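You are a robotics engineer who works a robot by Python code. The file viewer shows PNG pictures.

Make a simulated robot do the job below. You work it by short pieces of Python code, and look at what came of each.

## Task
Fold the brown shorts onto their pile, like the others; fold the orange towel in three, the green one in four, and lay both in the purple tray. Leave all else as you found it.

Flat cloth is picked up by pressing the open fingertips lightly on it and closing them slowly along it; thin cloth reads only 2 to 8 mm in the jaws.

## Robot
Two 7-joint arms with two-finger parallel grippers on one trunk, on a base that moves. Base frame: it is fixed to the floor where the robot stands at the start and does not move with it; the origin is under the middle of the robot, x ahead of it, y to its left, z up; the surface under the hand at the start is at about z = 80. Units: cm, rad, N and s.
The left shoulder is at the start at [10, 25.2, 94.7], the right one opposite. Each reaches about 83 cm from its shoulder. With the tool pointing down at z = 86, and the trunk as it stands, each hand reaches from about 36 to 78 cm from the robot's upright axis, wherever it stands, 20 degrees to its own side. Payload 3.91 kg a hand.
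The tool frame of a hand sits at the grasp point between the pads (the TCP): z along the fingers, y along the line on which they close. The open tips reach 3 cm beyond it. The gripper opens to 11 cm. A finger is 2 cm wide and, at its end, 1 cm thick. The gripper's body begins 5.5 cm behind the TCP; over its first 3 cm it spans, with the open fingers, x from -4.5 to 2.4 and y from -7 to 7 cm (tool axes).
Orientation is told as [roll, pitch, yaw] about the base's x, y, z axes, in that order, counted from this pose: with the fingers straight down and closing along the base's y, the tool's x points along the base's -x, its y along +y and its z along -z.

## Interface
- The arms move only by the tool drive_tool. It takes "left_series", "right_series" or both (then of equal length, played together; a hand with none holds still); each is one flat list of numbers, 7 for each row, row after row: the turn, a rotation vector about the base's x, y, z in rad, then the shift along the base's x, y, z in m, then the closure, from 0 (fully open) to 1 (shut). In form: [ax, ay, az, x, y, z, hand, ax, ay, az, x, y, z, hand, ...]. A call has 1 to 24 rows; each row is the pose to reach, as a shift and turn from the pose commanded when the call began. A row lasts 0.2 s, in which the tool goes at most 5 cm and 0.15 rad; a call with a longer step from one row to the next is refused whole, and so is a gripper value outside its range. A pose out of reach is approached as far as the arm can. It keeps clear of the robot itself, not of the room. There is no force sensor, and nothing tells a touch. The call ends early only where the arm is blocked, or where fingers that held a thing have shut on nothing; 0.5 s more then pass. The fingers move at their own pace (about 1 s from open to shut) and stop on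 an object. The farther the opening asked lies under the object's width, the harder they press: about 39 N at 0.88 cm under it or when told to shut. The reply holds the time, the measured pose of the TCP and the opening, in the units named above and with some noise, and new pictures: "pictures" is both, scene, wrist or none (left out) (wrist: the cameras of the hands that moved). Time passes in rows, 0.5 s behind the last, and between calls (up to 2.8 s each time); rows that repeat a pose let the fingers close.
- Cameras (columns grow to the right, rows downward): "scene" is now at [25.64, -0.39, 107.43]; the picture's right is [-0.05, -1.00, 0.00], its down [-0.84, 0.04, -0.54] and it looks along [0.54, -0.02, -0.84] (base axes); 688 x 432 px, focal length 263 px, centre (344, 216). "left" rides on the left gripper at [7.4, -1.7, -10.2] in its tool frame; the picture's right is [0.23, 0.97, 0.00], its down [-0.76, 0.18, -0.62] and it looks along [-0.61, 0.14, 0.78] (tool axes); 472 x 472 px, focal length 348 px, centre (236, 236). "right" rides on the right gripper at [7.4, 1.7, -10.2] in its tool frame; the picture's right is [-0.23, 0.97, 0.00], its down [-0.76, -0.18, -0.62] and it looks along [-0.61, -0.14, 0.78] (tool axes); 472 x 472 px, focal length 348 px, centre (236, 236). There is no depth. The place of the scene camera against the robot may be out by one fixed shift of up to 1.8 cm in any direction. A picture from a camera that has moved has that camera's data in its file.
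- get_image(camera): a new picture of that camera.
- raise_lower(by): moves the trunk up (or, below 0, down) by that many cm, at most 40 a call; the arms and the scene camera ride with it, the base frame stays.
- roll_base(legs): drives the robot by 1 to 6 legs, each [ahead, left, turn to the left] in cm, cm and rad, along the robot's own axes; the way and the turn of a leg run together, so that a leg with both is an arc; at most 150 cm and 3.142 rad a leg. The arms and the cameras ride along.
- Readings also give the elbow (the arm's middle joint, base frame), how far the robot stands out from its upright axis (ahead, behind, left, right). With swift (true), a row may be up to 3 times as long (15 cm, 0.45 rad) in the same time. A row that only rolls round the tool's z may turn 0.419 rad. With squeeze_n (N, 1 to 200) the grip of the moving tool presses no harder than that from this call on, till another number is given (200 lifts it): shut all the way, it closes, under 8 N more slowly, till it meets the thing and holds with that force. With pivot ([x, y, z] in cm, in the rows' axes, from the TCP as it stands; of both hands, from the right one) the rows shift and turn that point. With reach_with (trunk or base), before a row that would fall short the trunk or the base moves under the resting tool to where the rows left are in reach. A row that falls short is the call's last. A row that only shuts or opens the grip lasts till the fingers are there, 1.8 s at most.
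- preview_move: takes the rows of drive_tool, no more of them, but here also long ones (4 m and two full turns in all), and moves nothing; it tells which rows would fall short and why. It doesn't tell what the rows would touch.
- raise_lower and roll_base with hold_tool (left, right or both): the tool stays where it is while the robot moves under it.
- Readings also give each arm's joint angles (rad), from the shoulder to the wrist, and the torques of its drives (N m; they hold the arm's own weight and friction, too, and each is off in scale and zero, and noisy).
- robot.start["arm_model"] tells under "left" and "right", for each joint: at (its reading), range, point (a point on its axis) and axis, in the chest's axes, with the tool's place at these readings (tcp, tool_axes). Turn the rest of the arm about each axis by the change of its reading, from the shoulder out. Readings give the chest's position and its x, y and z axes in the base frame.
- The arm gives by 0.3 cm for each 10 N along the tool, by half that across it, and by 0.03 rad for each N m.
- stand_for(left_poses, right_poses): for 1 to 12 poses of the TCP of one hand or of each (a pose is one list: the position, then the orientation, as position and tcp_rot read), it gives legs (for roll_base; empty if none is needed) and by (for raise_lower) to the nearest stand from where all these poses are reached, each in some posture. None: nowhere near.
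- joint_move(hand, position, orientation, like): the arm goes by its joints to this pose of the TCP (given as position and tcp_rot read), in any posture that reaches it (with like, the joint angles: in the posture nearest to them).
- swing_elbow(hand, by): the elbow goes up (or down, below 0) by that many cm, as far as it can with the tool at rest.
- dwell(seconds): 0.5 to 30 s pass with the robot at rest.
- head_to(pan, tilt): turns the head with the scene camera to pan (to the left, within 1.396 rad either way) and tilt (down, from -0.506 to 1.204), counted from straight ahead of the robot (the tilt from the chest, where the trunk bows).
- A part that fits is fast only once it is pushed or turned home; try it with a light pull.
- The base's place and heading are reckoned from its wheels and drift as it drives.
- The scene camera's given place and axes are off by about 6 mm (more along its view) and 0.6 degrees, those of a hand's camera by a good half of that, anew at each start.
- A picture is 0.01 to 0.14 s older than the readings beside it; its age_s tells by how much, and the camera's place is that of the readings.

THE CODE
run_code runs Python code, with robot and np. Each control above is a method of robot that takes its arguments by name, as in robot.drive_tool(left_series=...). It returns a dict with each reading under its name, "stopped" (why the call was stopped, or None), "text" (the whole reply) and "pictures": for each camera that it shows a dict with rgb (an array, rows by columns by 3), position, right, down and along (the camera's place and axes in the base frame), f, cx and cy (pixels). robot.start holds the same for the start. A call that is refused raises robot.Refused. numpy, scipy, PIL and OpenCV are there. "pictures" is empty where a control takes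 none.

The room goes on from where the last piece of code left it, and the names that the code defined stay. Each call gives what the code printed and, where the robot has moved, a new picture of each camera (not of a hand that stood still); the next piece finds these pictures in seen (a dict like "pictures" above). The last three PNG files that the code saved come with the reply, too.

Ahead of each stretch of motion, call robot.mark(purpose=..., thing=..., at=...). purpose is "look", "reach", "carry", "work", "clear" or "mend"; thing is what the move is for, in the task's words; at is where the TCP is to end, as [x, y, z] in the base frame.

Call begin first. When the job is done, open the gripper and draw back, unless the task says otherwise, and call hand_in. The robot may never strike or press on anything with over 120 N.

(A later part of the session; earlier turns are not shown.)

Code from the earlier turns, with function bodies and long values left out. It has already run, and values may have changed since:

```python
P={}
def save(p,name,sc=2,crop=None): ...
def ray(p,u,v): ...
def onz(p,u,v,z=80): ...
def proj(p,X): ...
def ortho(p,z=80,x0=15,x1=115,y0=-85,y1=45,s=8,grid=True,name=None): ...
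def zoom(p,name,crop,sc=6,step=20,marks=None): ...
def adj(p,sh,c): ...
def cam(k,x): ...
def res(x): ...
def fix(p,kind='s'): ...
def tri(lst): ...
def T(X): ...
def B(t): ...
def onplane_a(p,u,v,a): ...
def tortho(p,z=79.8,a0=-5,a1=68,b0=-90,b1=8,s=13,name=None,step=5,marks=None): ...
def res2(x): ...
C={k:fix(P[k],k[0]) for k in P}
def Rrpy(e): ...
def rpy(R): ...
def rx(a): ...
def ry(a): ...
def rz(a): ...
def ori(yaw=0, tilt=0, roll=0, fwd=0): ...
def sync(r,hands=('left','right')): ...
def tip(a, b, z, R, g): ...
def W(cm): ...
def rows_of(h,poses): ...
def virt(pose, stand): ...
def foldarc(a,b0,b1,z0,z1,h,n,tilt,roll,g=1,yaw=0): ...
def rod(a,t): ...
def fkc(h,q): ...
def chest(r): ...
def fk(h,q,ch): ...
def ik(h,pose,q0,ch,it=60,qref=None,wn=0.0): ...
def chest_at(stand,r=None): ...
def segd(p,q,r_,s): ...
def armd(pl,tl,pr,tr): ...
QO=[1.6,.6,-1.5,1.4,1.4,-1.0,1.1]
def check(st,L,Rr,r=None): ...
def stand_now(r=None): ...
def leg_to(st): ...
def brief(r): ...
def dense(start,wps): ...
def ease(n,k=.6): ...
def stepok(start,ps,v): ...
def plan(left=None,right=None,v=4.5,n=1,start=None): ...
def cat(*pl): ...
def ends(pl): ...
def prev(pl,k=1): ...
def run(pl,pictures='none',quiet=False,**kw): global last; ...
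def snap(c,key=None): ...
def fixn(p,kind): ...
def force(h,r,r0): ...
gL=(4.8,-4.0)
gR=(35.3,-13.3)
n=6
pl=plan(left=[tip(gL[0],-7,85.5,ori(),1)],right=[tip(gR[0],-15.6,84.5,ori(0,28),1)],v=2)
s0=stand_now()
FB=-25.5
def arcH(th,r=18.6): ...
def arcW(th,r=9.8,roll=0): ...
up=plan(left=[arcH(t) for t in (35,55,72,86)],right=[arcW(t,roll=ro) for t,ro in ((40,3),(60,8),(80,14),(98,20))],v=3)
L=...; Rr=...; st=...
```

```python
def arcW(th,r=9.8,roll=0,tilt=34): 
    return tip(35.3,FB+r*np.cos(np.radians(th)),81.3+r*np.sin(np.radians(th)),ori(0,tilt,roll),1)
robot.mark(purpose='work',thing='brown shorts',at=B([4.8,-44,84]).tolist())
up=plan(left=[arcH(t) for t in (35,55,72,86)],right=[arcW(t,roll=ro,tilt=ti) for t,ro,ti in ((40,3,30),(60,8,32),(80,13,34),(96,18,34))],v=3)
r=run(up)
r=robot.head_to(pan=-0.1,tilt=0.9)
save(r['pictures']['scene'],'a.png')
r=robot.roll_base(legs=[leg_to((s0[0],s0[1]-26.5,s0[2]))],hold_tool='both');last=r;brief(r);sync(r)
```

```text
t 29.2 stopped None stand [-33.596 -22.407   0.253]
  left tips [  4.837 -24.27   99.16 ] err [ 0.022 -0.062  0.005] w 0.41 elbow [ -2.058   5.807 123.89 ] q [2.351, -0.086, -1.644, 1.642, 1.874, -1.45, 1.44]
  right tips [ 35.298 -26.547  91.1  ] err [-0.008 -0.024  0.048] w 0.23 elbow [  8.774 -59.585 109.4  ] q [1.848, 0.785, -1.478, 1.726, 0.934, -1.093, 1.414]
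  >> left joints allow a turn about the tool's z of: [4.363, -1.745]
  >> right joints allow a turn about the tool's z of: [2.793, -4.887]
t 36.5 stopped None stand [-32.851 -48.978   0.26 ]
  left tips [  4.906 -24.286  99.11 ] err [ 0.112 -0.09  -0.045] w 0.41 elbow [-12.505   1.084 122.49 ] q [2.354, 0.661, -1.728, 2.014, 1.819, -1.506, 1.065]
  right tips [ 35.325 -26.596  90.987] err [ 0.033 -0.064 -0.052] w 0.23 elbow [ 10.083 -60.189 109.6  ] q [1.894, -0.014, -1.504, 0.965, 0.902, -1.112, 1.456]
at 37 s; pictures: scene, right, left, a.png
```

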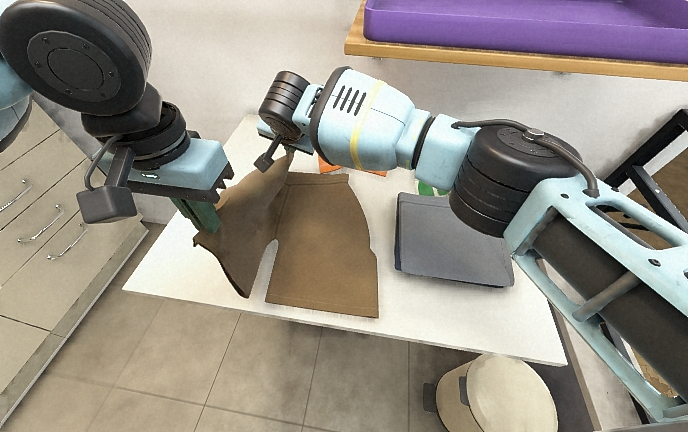

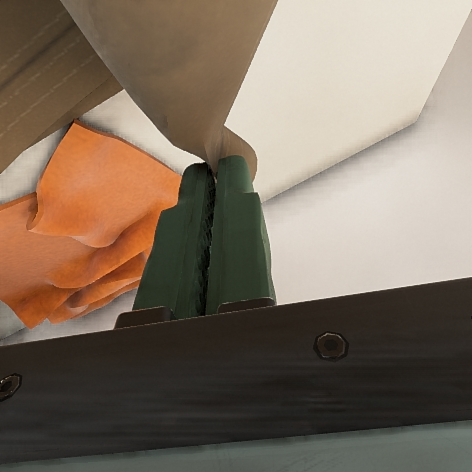

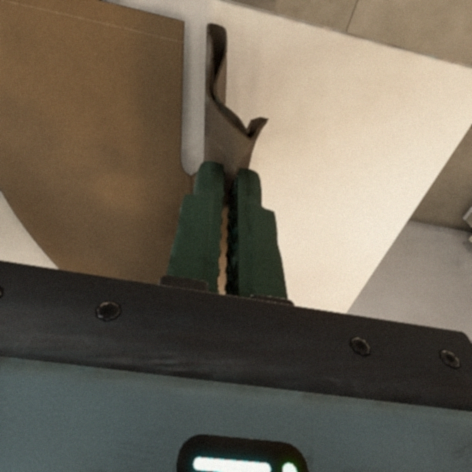

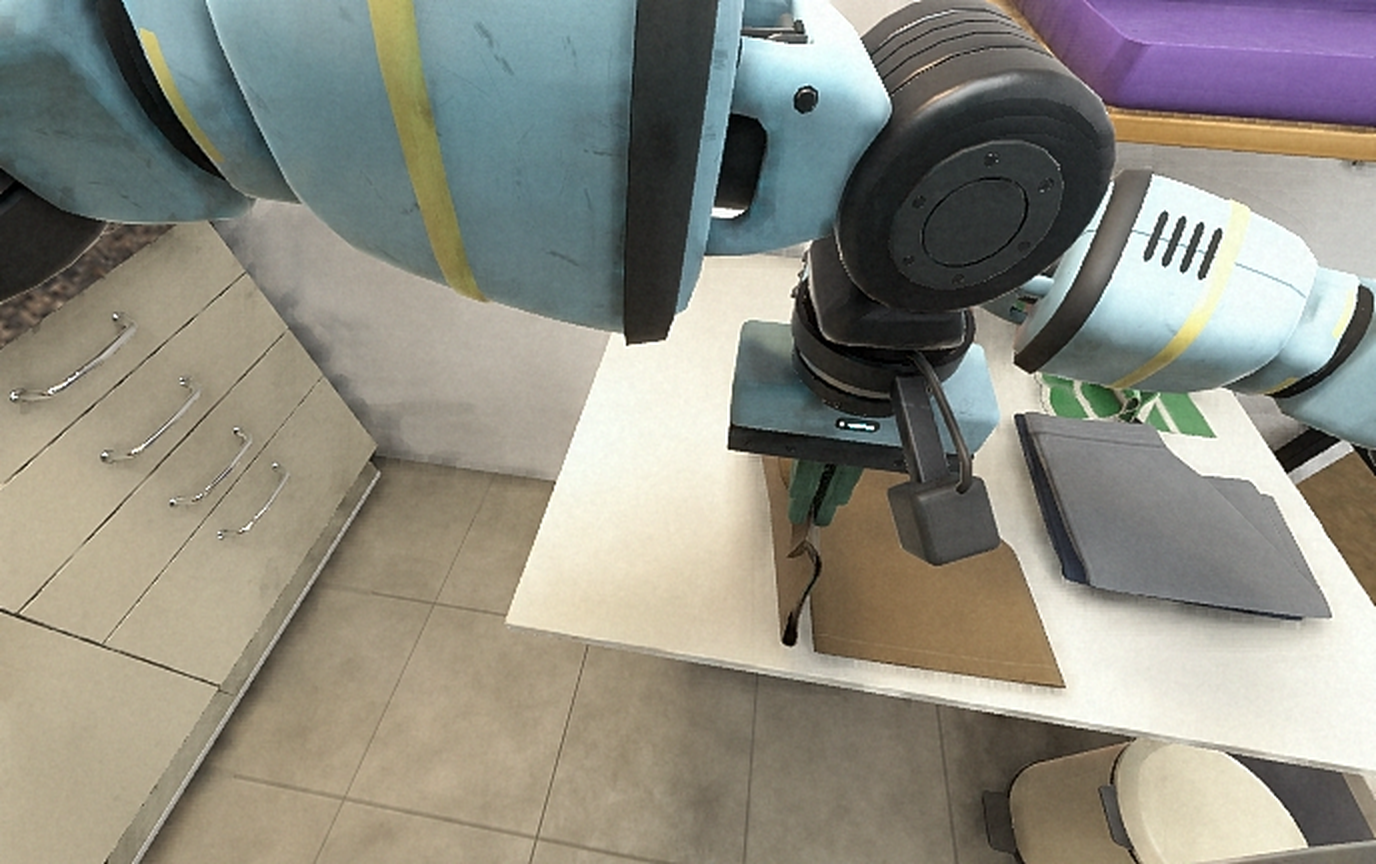

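```python
sc=fixn(seen['scene'],'s');C['s8']=sc
print(T(onz(sc,122,290,80)),T(onz(sc,568,364,80)))
tortho(sc,z=80.3,a0=-5,a1=48,b0=-86,b1=3,s=15,name='a.png');save(seen['scene'],'b.png',5,(170,120,400,330))
tortho(fixn(seen['left'],'l'),z=80.4,a0=-3,a1=32,b0=-52,b1=-10,s=22,step=2,name='c.png')
```

```text
[-0.113 -1.079 80.   ] [  0.364 -82.115  80.   ]
at 37 s; pictures: a.png, b.png, c.png
```

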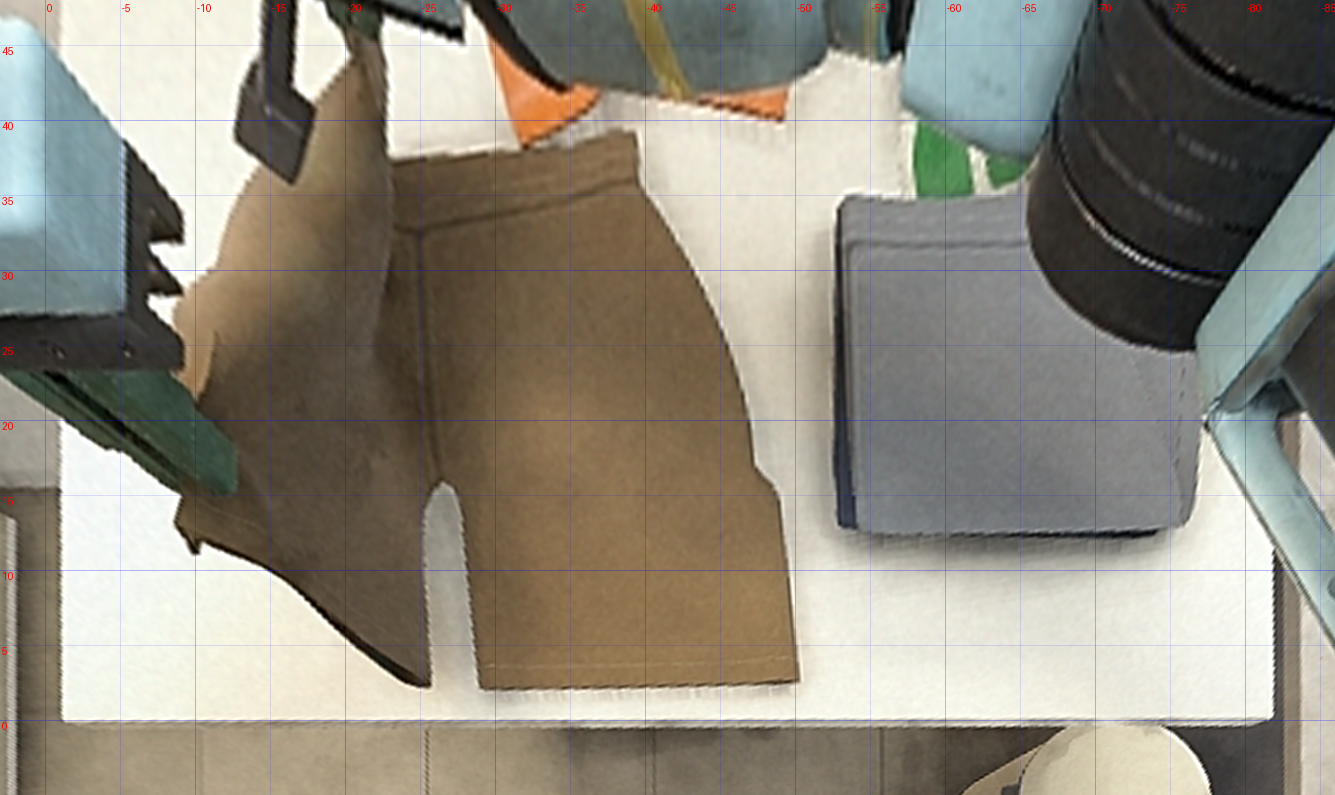

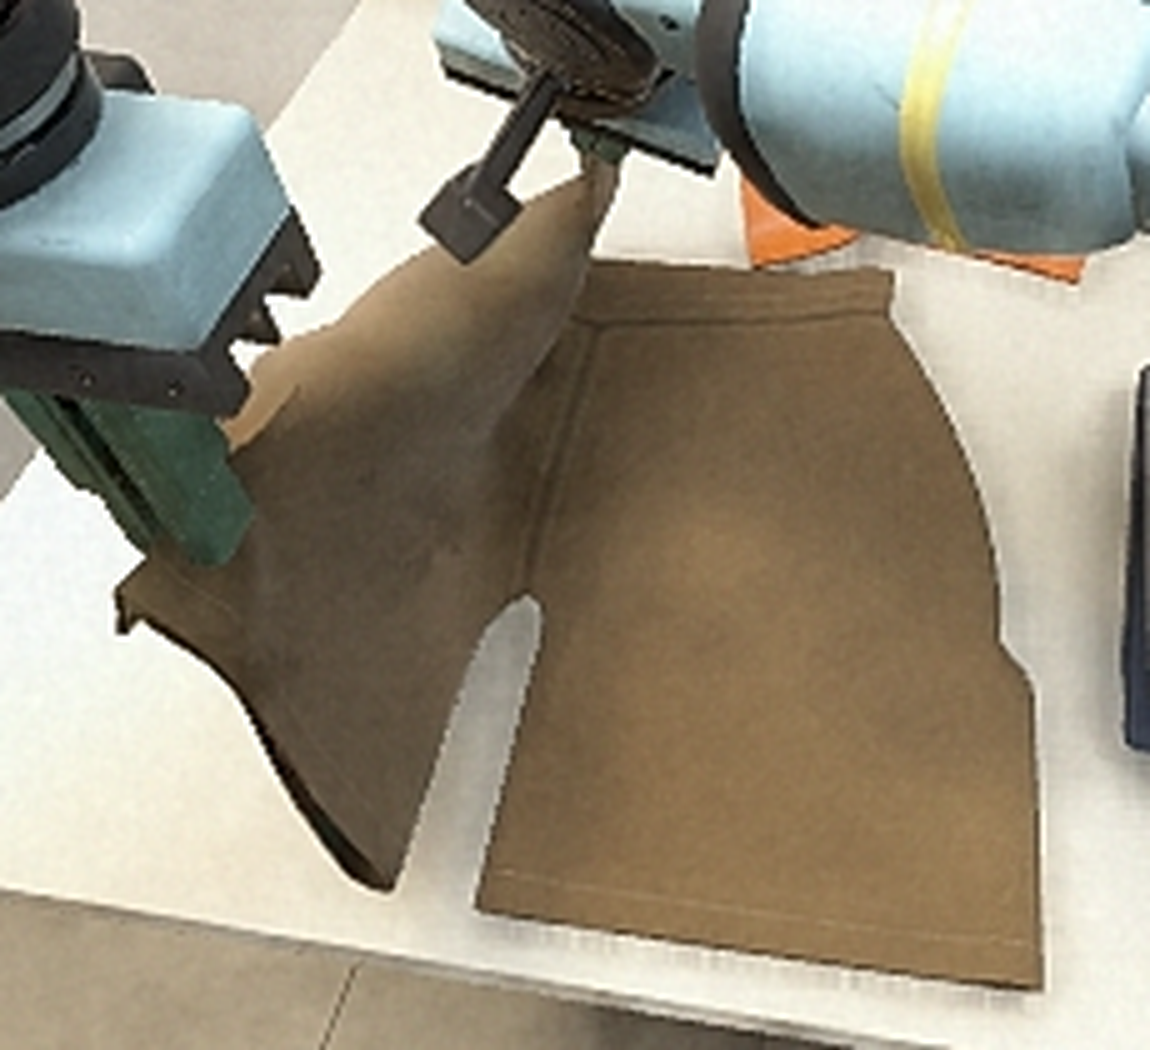

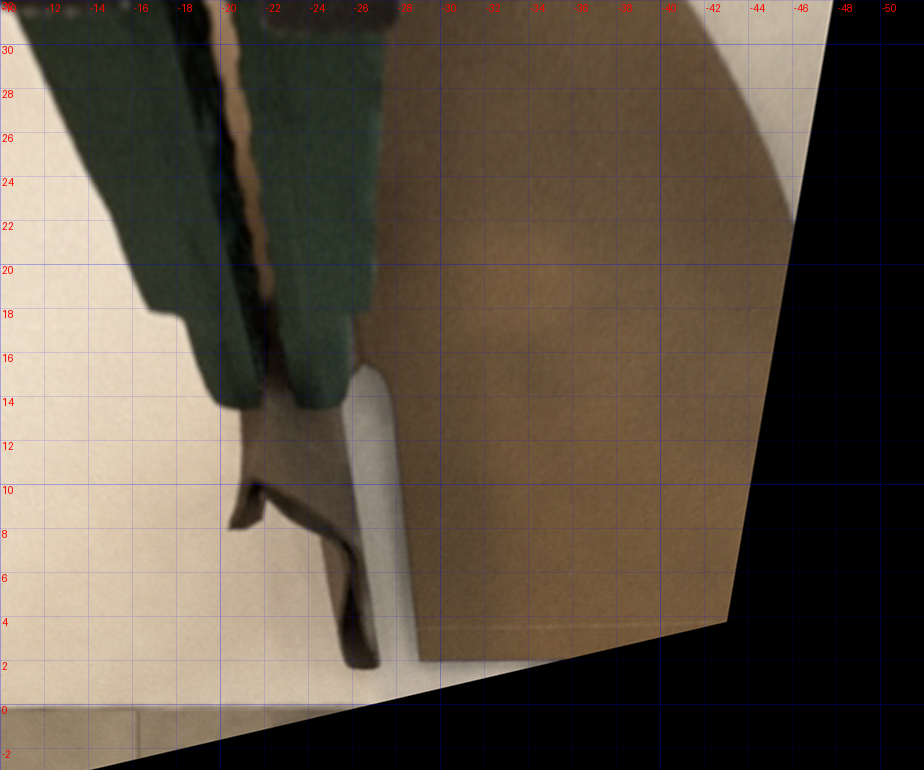

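```python
dn=plan(left=[tip(4.9,-31,98.3,ori(0,0,8),1),tip(5.0,-38.5,93.8,ori(0,0,17),1),tip(5.1,-43,88,ori(0,0,25),1),tip(5.1,-44.7,82.6,ori(0,0,29),1)],
        right=[tip(35.4,-30,90,ori(0,34,23),1),tip(35.5,-33.3,87.8,ori(0,32,28),1),tip(35.6,-35.3,85.3,ori(0,30,32),1),tip(35.6,-36,83.4,ori(0,28,35),1)],v=3)
q=prev(dn)
if 'every' in q['text']: r=run(dn)
```

```text
preview 14 rows: every row is in reach
t 40.9 stopped None stand [-32.849 -48.988   0.26 ]
  left tips [  5.095 -44.732  82.633] err [-0.005 -0.026  0.036] w 0.41 elbow [ -0.575 -26.693 111.91 ] q [1.993, -0.278, -1.911, 1.456, 1.525, -1.74, 1.482]
  right tips [ 35.555 -36.053  83.425] err [-0.046 -0.045  0.03 ] w 0.23 elbow [ 10.679 -74.103 103.2  ] q [1.672, 0.396, -1.44, 1.316, 0.908, -0.778, 1.487]
  >> left joints allow a turn about the tool's z of: [1.222, -1.571]
  >> right joints allow a turn about the tool's z of: [2.094, -5.585]
at 41 s; pictures: scene, right, left
```

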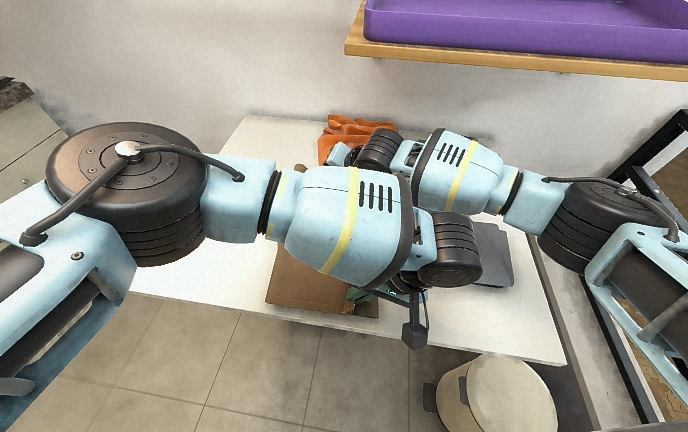

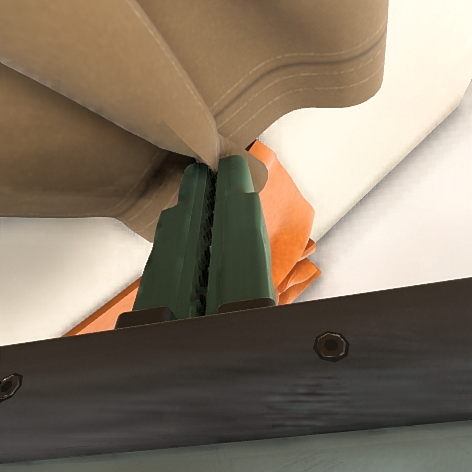

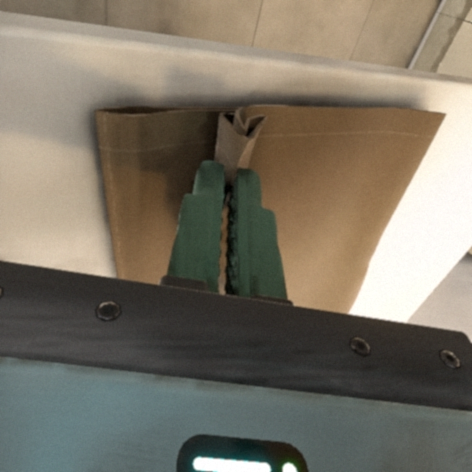

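```python
tortho(fixn(seen['left'],'l'),z=80.8,a0=-3,a1=22,b0=-56,b1=-20,s=26,step=2,name='a.png')
tortho(fixn(seen['right'],'r'),z=81.5,a0=26,a1=46,b0=-48,b1=-16,s=28,step=2,name='b.png')
tortho(fixn(seen['scene'],'s'),z=80.8,a0=-3,a1=22,b0=-56,b1=-20,s=26,step=2,name='c.png')
```

```text
at 41 s; pictures: a.png, b.png, c.png
```

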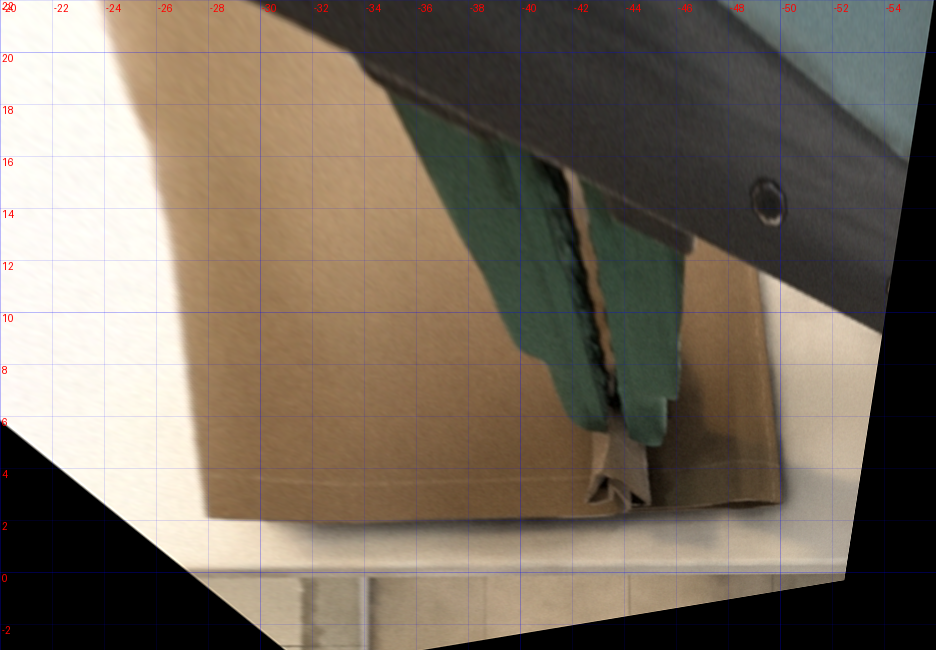

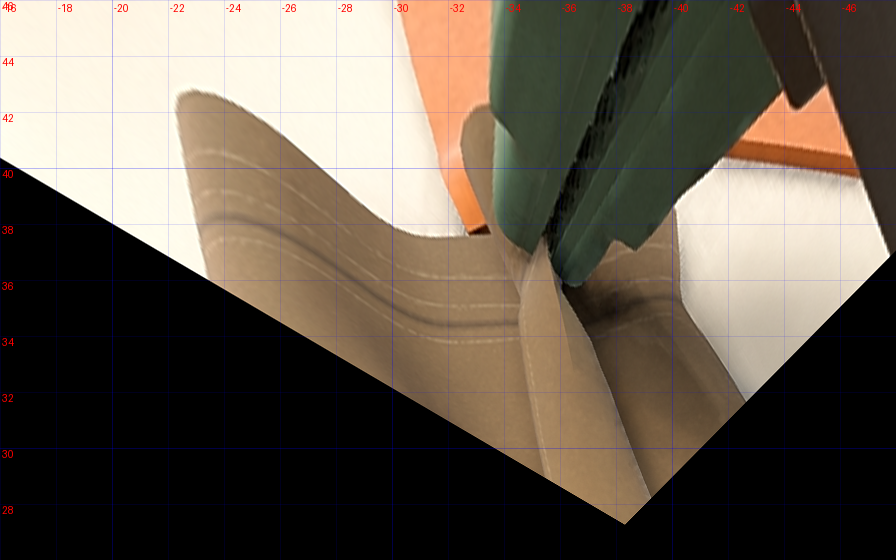

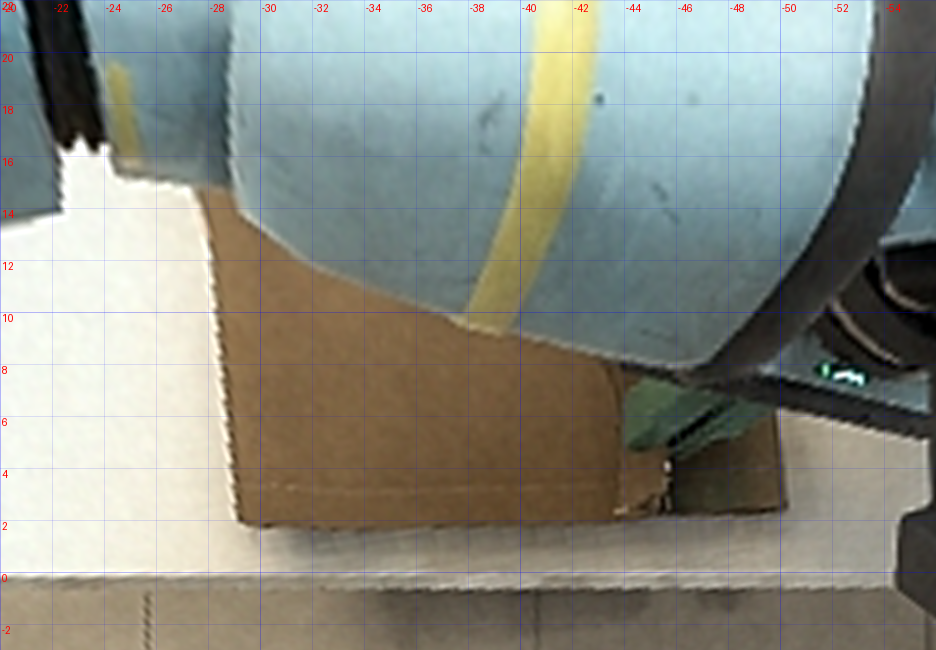

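```python
robot.mark(purpose='clear',thing='brown shorts',at=B([14,-24,97]).tolist())
p1=plan(left=[tip(5.1,-46.3,82.4,ori(0,0,25),W(3)),tip(5.1,-49.3,83.0,ori(0,0,15),W(3.5))],
        right=[tip(35.6,-37.5,83.2,ori(0,28,33),W(3)),tip(35.6,-41,83.6,ori(0,28,28),W(3.5))],v=1.2)
p2=plan(left=[tip(6,-48,89,ori(-5,0,5),W(4.5)),tip(11,-34,93,ori(-45,10),W(6)),tip(16,-20,92,ori(-90,20),W(7.5))],
        right=[tip(32,-44,88,ori(5,28,20),W(4.5)),tip(24,-51,91,ori(45,22),W(6)),tip(17,-56,92,ori(90,20),W(7.5))],start=ends(p1))
pl=cat(p1,p2);q=prev(pl)
if 'every' in q['text']: r=run(pl)
```

```text
preview 22 rows: every row is in reach
t 45.8 stopped None stand [-32.849 -48.988   0.26 ]
  left tips [ 15.958 -20.049  91.987] err [-0.045 -0.032 -0.019] w 7.37 elbow [-11.621   1.609 111.41 ] q [1.925, 0.67, -1.449, 1.504, 1.784, -1.429, -1.019]
  right tips [ 16.974 -56.055  91.966] err [-0.031 -0.069 -0.039] w 7.42 elbow [  5.615 -92.41  113.   ] q [1.981, 1.005, -1.553, 2.04, 1.635, -1.22, -0.291]
  >> left joints allow a turn about the tool's z of: [1.92, -4.014]
  >> right joints allow a turn about the tool's z of: [3.316, -2.618]
at 46 s; pictures: scene, right, left
```

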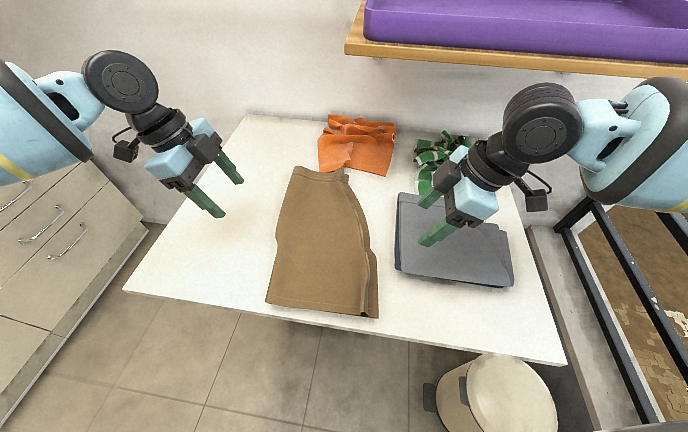

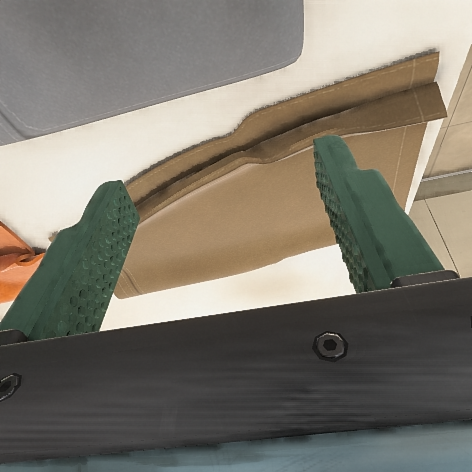

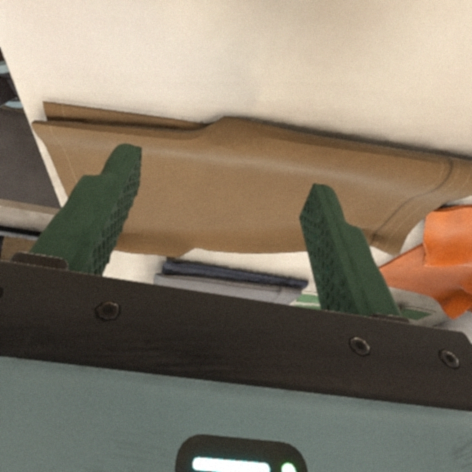

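```python
tortho(fixn(seen['scene'],'s'),z=81,a0=-3,a1=45,b0=-60,b1=-15,s=20,step=2,name='a.png')
save(seen['scene'],'b.png',6,(250,150,400,330));save(seen['right'],'c.png',3,(30,20,472,320))
```

```text
at 46 s; pictures: a.png, b.png, c.png
```

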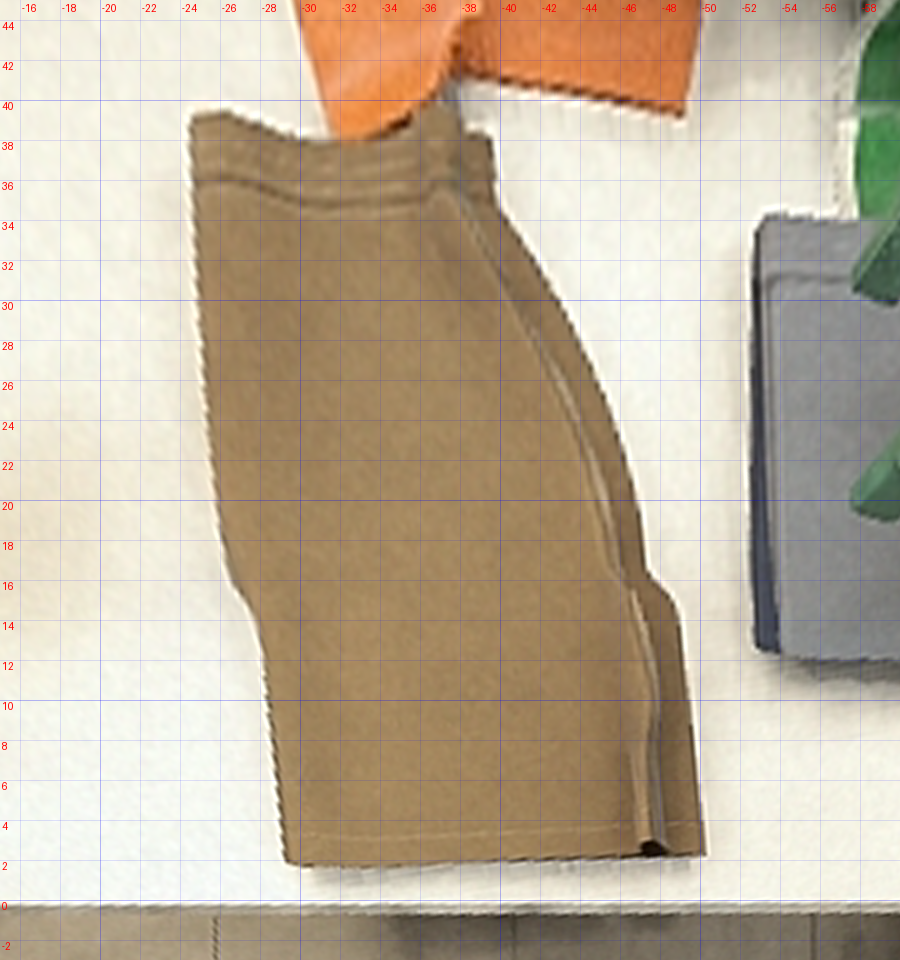

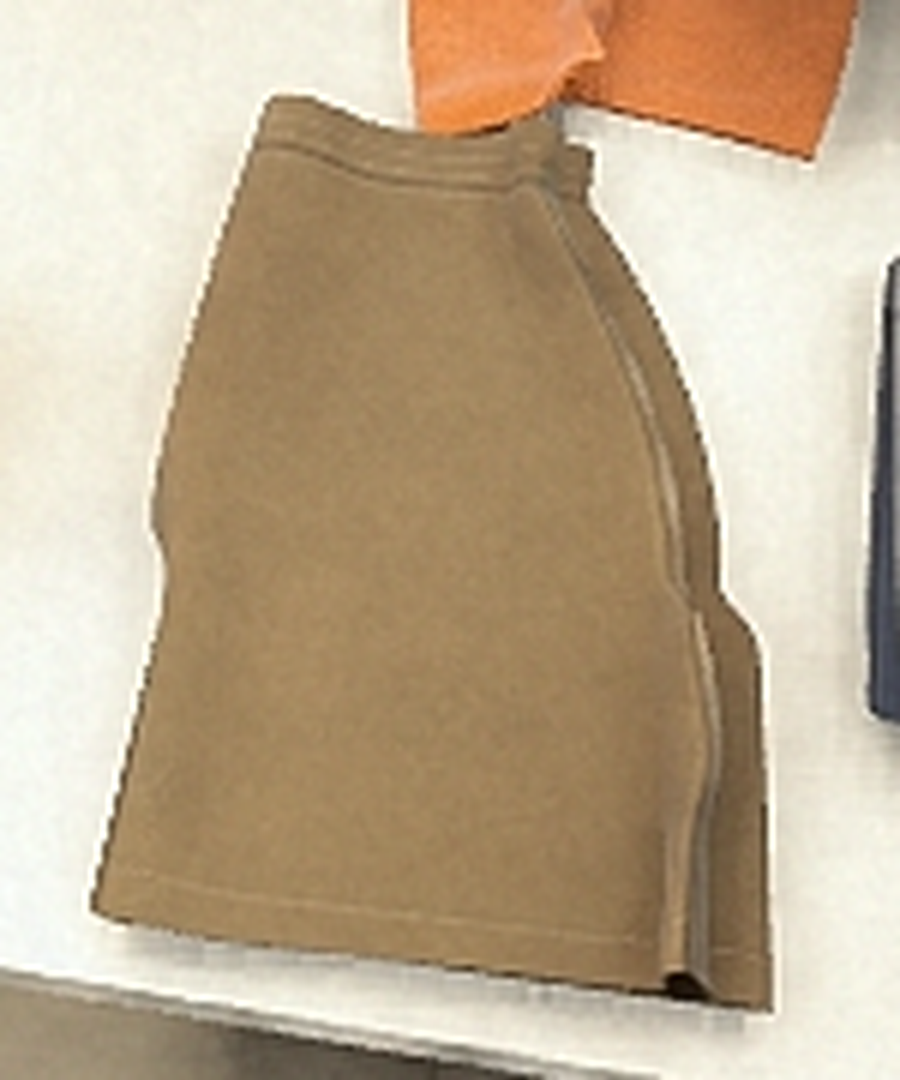

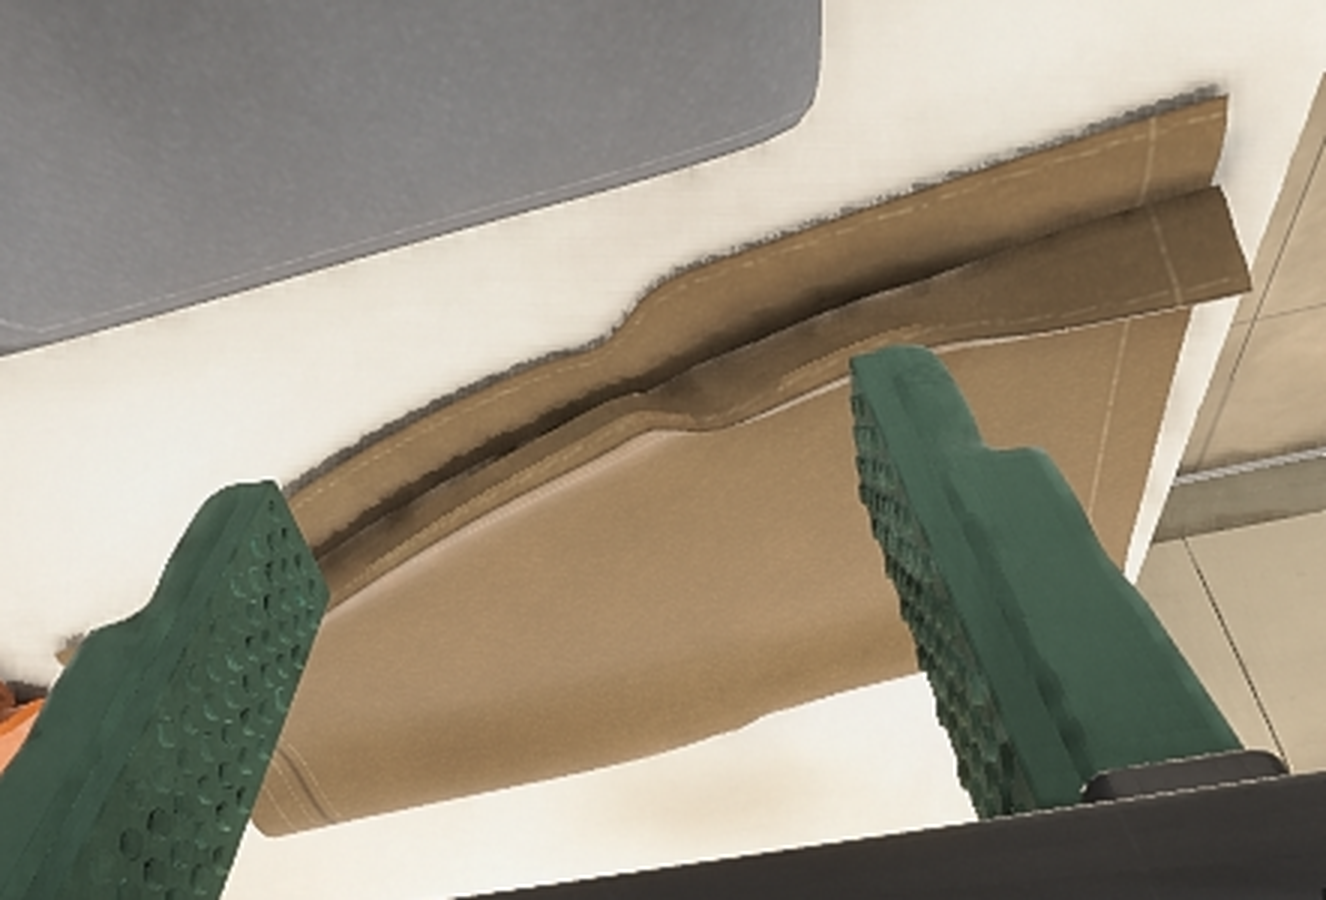

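```python
gL=(17.3,-30.6);gR=(17.9,-43.8)
oL=lambda f=0,y=0:ori(-87.5+y,15,0,f);oR=lambda f=0,y=0:ori(92.5+y,15,0,f)
dnp=plan(left=[tip(gL[0],gL[1]+.8,85,oL(),W(7.5)),tip(*gL,80.3,oL(),W(7.5))],right=[tip(gR[0],gR[1]-.5,86,oR(),W(7.5)),tip(*gR,80.6,oR(),W(7.5))],v=3)
prev(dnp)
s0=stand_now()
for st in (s0,(-36,-56,.1),(-36,-58,0)):
  for f in (45,55):
    L=[dnp['left'][-1],tip(19,-31,101,oL(20),1),tip(25,-57,100,oL(f,-2.5),1),tip(14.5,-57,84.5,oL(f,-2.5),1)]
    Rr=[dnp['right'][-1],tip(19,-44,101,oR(20),1),tip(25,-70.3,100,oR(f,-2.5),1),tip(14.5,-70.3,84.5,oR(f,-2.5),1)]
    q=robot.preview_move(left_series=rows_of('left',[virt(p,st) for p in L]),right_series=rows_of('right',[virt(p,st) for p in Rr]));print(st,f,q['text'][:420])
```

```text
preview 9 rows: every row is in reach
[-32.849 -48.988   0.26 ] 45 right hand would fall short: row 4 (row 4: joint 4 at its end (1 is at the shoulder); short by 4.7 cm and 0.0 rad; the last pose is in reach with the trunk moved by 5.0 cm; with reach_with the robot looks for a place from which the rows are in reach)
[-32.849 -48.988   0.26 ] 55 right hand would fall short: row 4 (row 4: joint 4 at its end (1 is at the shoulder); short by 10.3 cm and 0.0 rad; the last pose is in reach with the trunk moved by 5.0 cm; with reach_with the robot looks for a place from which the rows are in reach)
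(-36, -56, 0.1) 45 every row is in reach
(-36, -56, 0.1) 55 every row is in reach
(-36, -58, 0) 45 every row is in reach
(-36, -58, 0) 55 every row is in reach
at 46 s; pictures: scene
```

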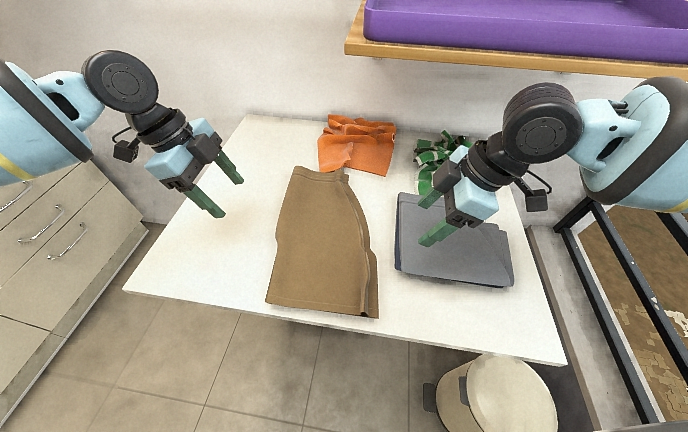

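```python
robot.mark(purpose='reach',thing='brown shorts',at=B([17.3,-30.6,83.2]).tolist())
r=run(dnp);snap('left','l3');snap('right','r3')
robot.mark(purpose='look',thing='ledge on the railing',at=B([17.3,-30.6,83.2]).tolist())
r=robot.head_to(pan=-1.3,tilt=0.45);P['s9']=r['pictures']['scene'];C['s9']=fixn(P['s9'],'s');save(P['s9'],'a.png')
```

```text
t 48.1 stopped None stand [-32.849 -48.988   0.26 ]
  left tips [ 17.325 -30.648  80.621] err [ 0.028 -0.053  0.322] w 7.37 elbow [ -6.397  -5.58  106.4  ] q [1.792, 0.396, -1.578, 1.426, 1.552, -1.253, -0.789]
  right tips [ 17.854 -43.756  80.925] err [-0.061  0.034  0.322] w 7.42 elbow [ 11.388 -78.985 108.3  ] q [1.85, 0.555, -1.684, 1.714, 1.428, -1.126, -0.183]
  >> left joints allow a turn about the tool's z of: [2.094, -3.665]
  >> right joints allow a turn about the tool's z of: [3.142, -2.793]
at 50 s; pictures: scene, right, left, a.png
```

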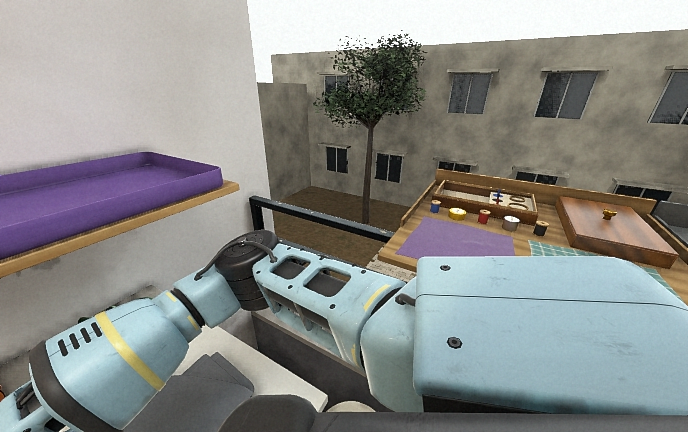

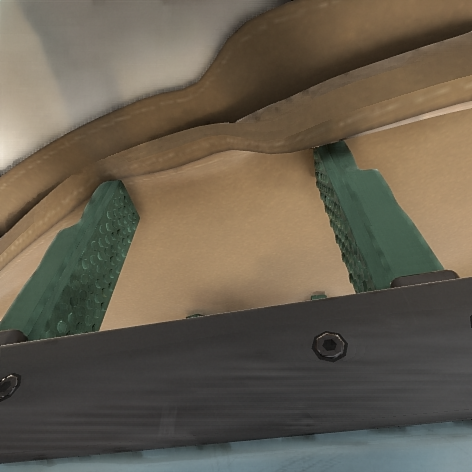

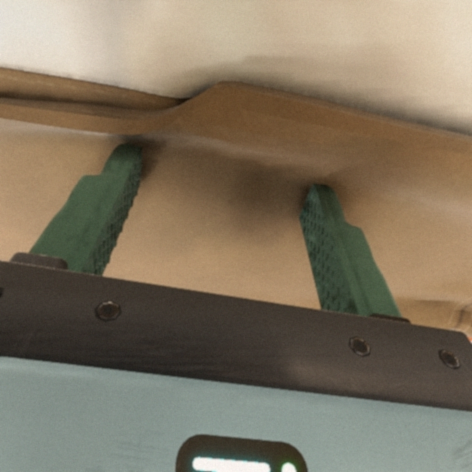

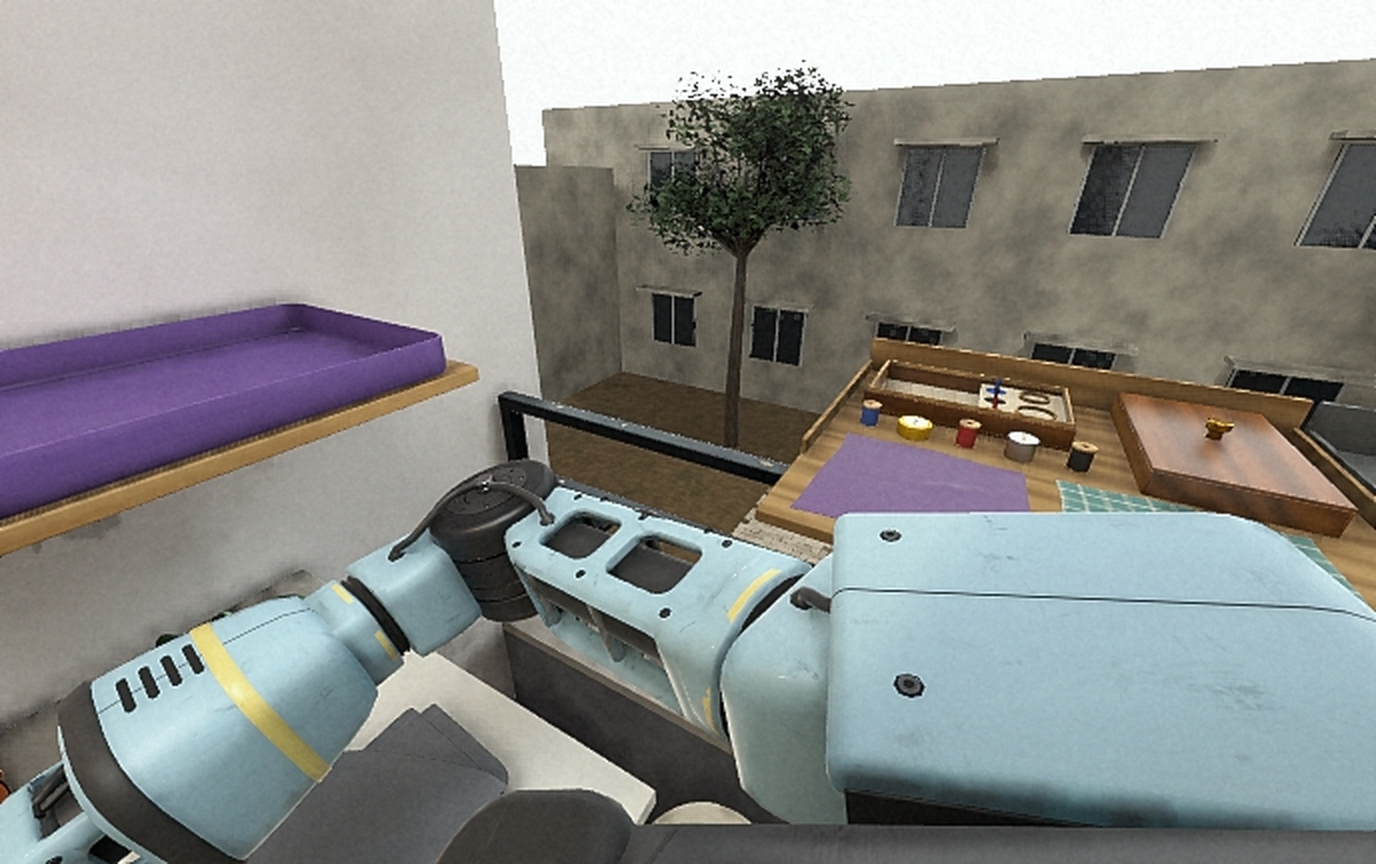

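```python
L0=tri([(C['s1'],(645,138)),(C['s9'],(378.5,259))]);print('ledge corner',T(L0),[T(onz(C['s9'],u,v,L0[2]+2)) for u,v in ((378,255),(435,212),(540,236),(688,310))])
print('shelf right front',T(onz(C['s9'],239,184,114.4)),'tray rim',T(onz(C['s9'],220,168,118.3)),T(onz(C['s9'],150,152,118.3)))
print('shelf FL',T(tri([(C['s8'],(345,54)),(C['s2'],(350,257)),(C['s4'],(323.5,122.5))])))
robot.mark(purpose='work',thing='brown shorts',at=B([18,-31,91]).tolist())
r=robot.head_to(pan=-0.25,tilt=0.85)
n=10
pl={'left':[tip(*gL,80.25,oL(),W(7.4*(1-(i+1)/n))) for i in range(n)],'right':[tip(*gR,80.55,oR(),W(7.4*(1-(i+1)/n))) for i in range(n)]}
r=run(pl)
pl=plan(left=[tip(gL[0]+.5,gL[1],88,oL(8),1)],right=[tip(gR[0]+.5,gR[1],88.3,oR(8),1)],v=2.5);r=run(pl)
```

```text
ledge corner [   2.17  -108.788   95.052] [array([   2.092, -107.675,   97.052]), array([  -4.211, -140.633,   97.052]), array([ -33.295, -139.745,   97.052]), array([ -55.162, -120.895,   97.052])]
shelf right front [ 30.471 -93.245 114.4  ] tray rim [ 32.479 -90.792 118.3  ] [ 60.477 -91.049 118.3  ]
shelf FL [ 31.068 -39.015 112.716]
t 56.1 stopped None stand [-32.849 -48.988   0.26 ]
  left tips [ 17.422 -30.712  80.646] err [ 0.091 -0.098  0.392] w 0.9 elbow [ -6.463  -5.412 106.71 ] q [1.805, 0.401, -1.595, 1.433, 1.56, -1.229, -0.784]
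  right tips [ 17.983 -43.65   81.008] err [0.058 0.128 0.452] w 0.7 elbow [ 11.359 -78.993 108.2  ] q [1.848, 0.555, -1.679, 1.714, 1.428, -1.127, -0.185]
  >> left joints allow a turn about the tool's z of: [2.094, -3.665]
  >> right joints allow a turn about the tool's z of: [3.142, -2.793]
t 57.4 stopped None stand [-32.849 -48.988   0.26 ]
  left tips [ 17.818 -30.631  88.049] err [ 0.015 -0.02   0.045] w 0.9 elbow [ -7.339  -3.13  110.   ] q [1.897, 0.478, -1.534, 1.614, 1.508, -1.251, -0.681]
  right tips [ 18.351 -43.732  88.387] err [-0.051  0.063  0.086] w 0.67 elbow [ 11.635 -79.954 112.39 ] q [1.981, 0.588, -1.646, 1.862, 1.377, -1.216, -0.068]
  >> left joints allow a turn about the tool's z of: [2.269, -3.665]
  >> right joints allow a turn about the tool's z of: [3.142, -2.967]
at 58 s; pictures: scene, right, left
```

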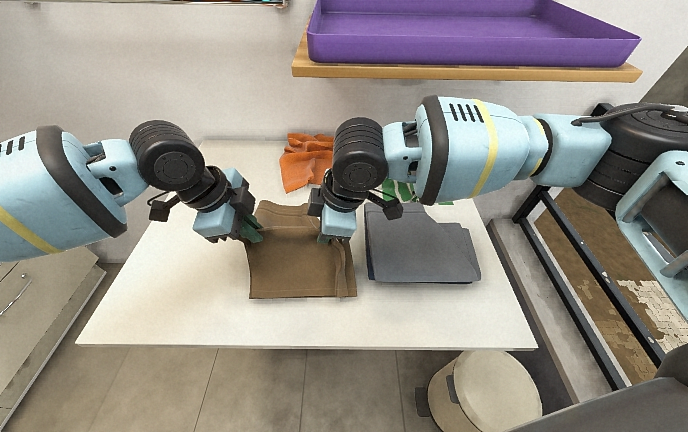

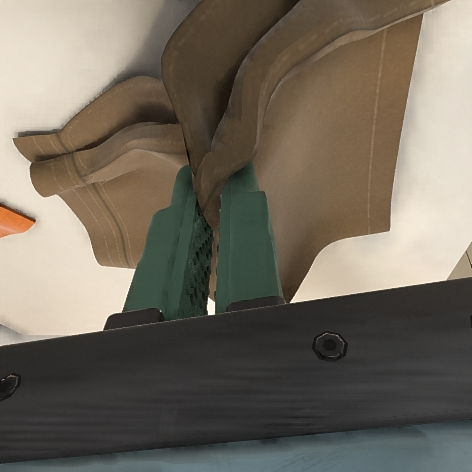

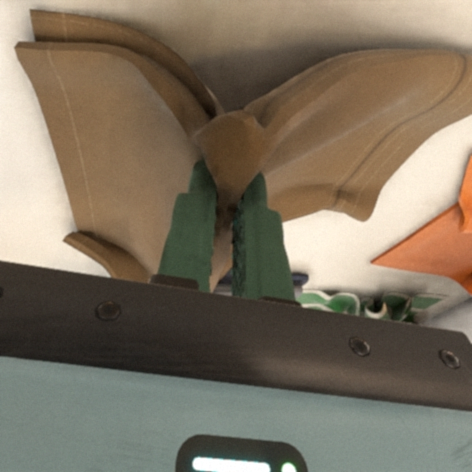

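```python
robot.mark(purpose='carry',thing='brown shorts',at=B([13,-57,86]).tolist())
pl=plan(left=[tip(19,-31,95,oL(20),1),tip(21,-34,100.5,oL(35),1)],right=[tip(19.6,-44.1,95.3,oR(20),1),tip(21.6,-47.1,100.8,oR(35),1)],v=3);prev(pl);r=run(pl)
```

```text
preview 6 rows: every row is in reach
t 59.2 stopped None stand [-32.846 -48.997   0.26 ]
  left tips [ 20.981 -34.091 100.581] err [-0.02  -0.075  0.076] w 0.87 elbow [ -7.777  -2.336 114.88 ] q [2.046, 0.51, -1.477, 1.874, 1.175, -1.145, -0.426]
  right tips [ 21.545 -47.075 100.827] err [-0.052  0.018  0.027] w 0.67 elbow [ 10.126 -83.657 118.71 ] q [2.206, 0.703, -1.63, 2.135, 1.087, -1.353, 0.066]
  >> left joints allow a turn about the tool's z of: [2.618, -4.363]
  >> right joints allow a turn about the tool's z of: [3.491, -3.316]
at 59 s; pictures: scene, right, left
```

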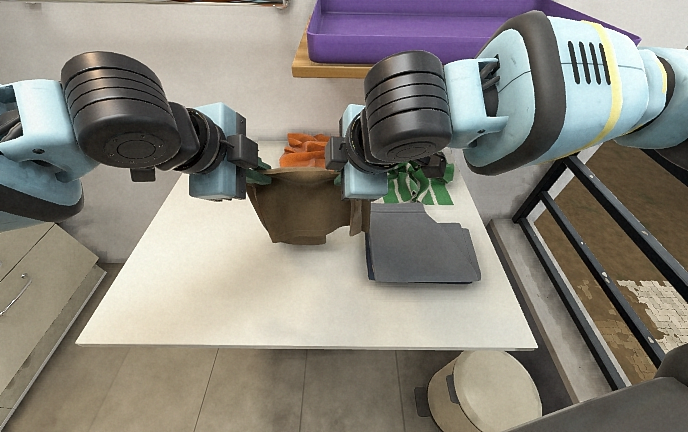

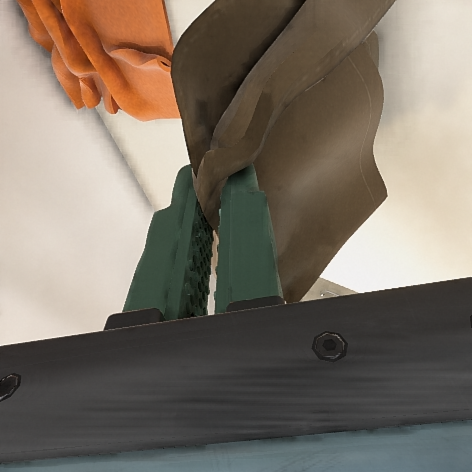

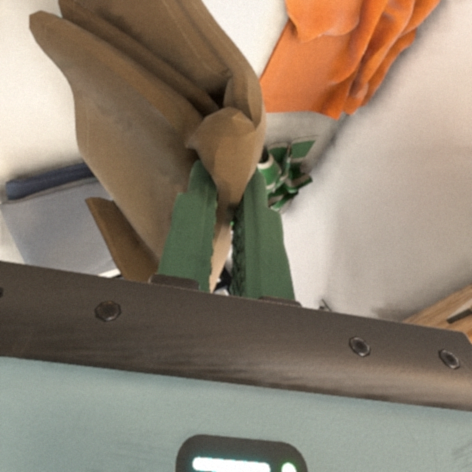

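```python
sc=fixn(seen['scene'],'s');cl=fixn(seen['left'],'l');cr=fixn(seen['right'],'r')
zoom(sc,'a.png',(230,140,400,270),7,10)
print(T(tri([(cl,(30,15)),(cr,(387,196))])),proj(sc,tri([(cl,(30,15)),(cr,(387,196))])))
print(T(tri([(cr,(376,33)),(sc,(326,243))])))
for uv in ((272,241),(285,243),(326,243)): print([T(onz(sc,*uv,z)) for z in (82,85,88)])
```

```text
[ 16.601 -33.927  86.824] [274.555 245.089]
[ 21.389 -43.645  80.81 ]
[array([ 21.007, -31.672,  82.   ]), array([ 18.87 , -32.651,  85.   ]), array([ 16.734, -33.63 ,  88.   ])]
[array([ 20.517, -34.624,  82.   ]), array([ 18.412, -35.418,  85.   ]), array([ 16.306, -36.212,  88.   ])]
[array([ 20.671, -43.648,  82.   ]), array([ 18.556, -43.874,  85.   ]), array([ 16.44, -44.1 ,  88.  ])]
at 59 s; pictures: a.png
```

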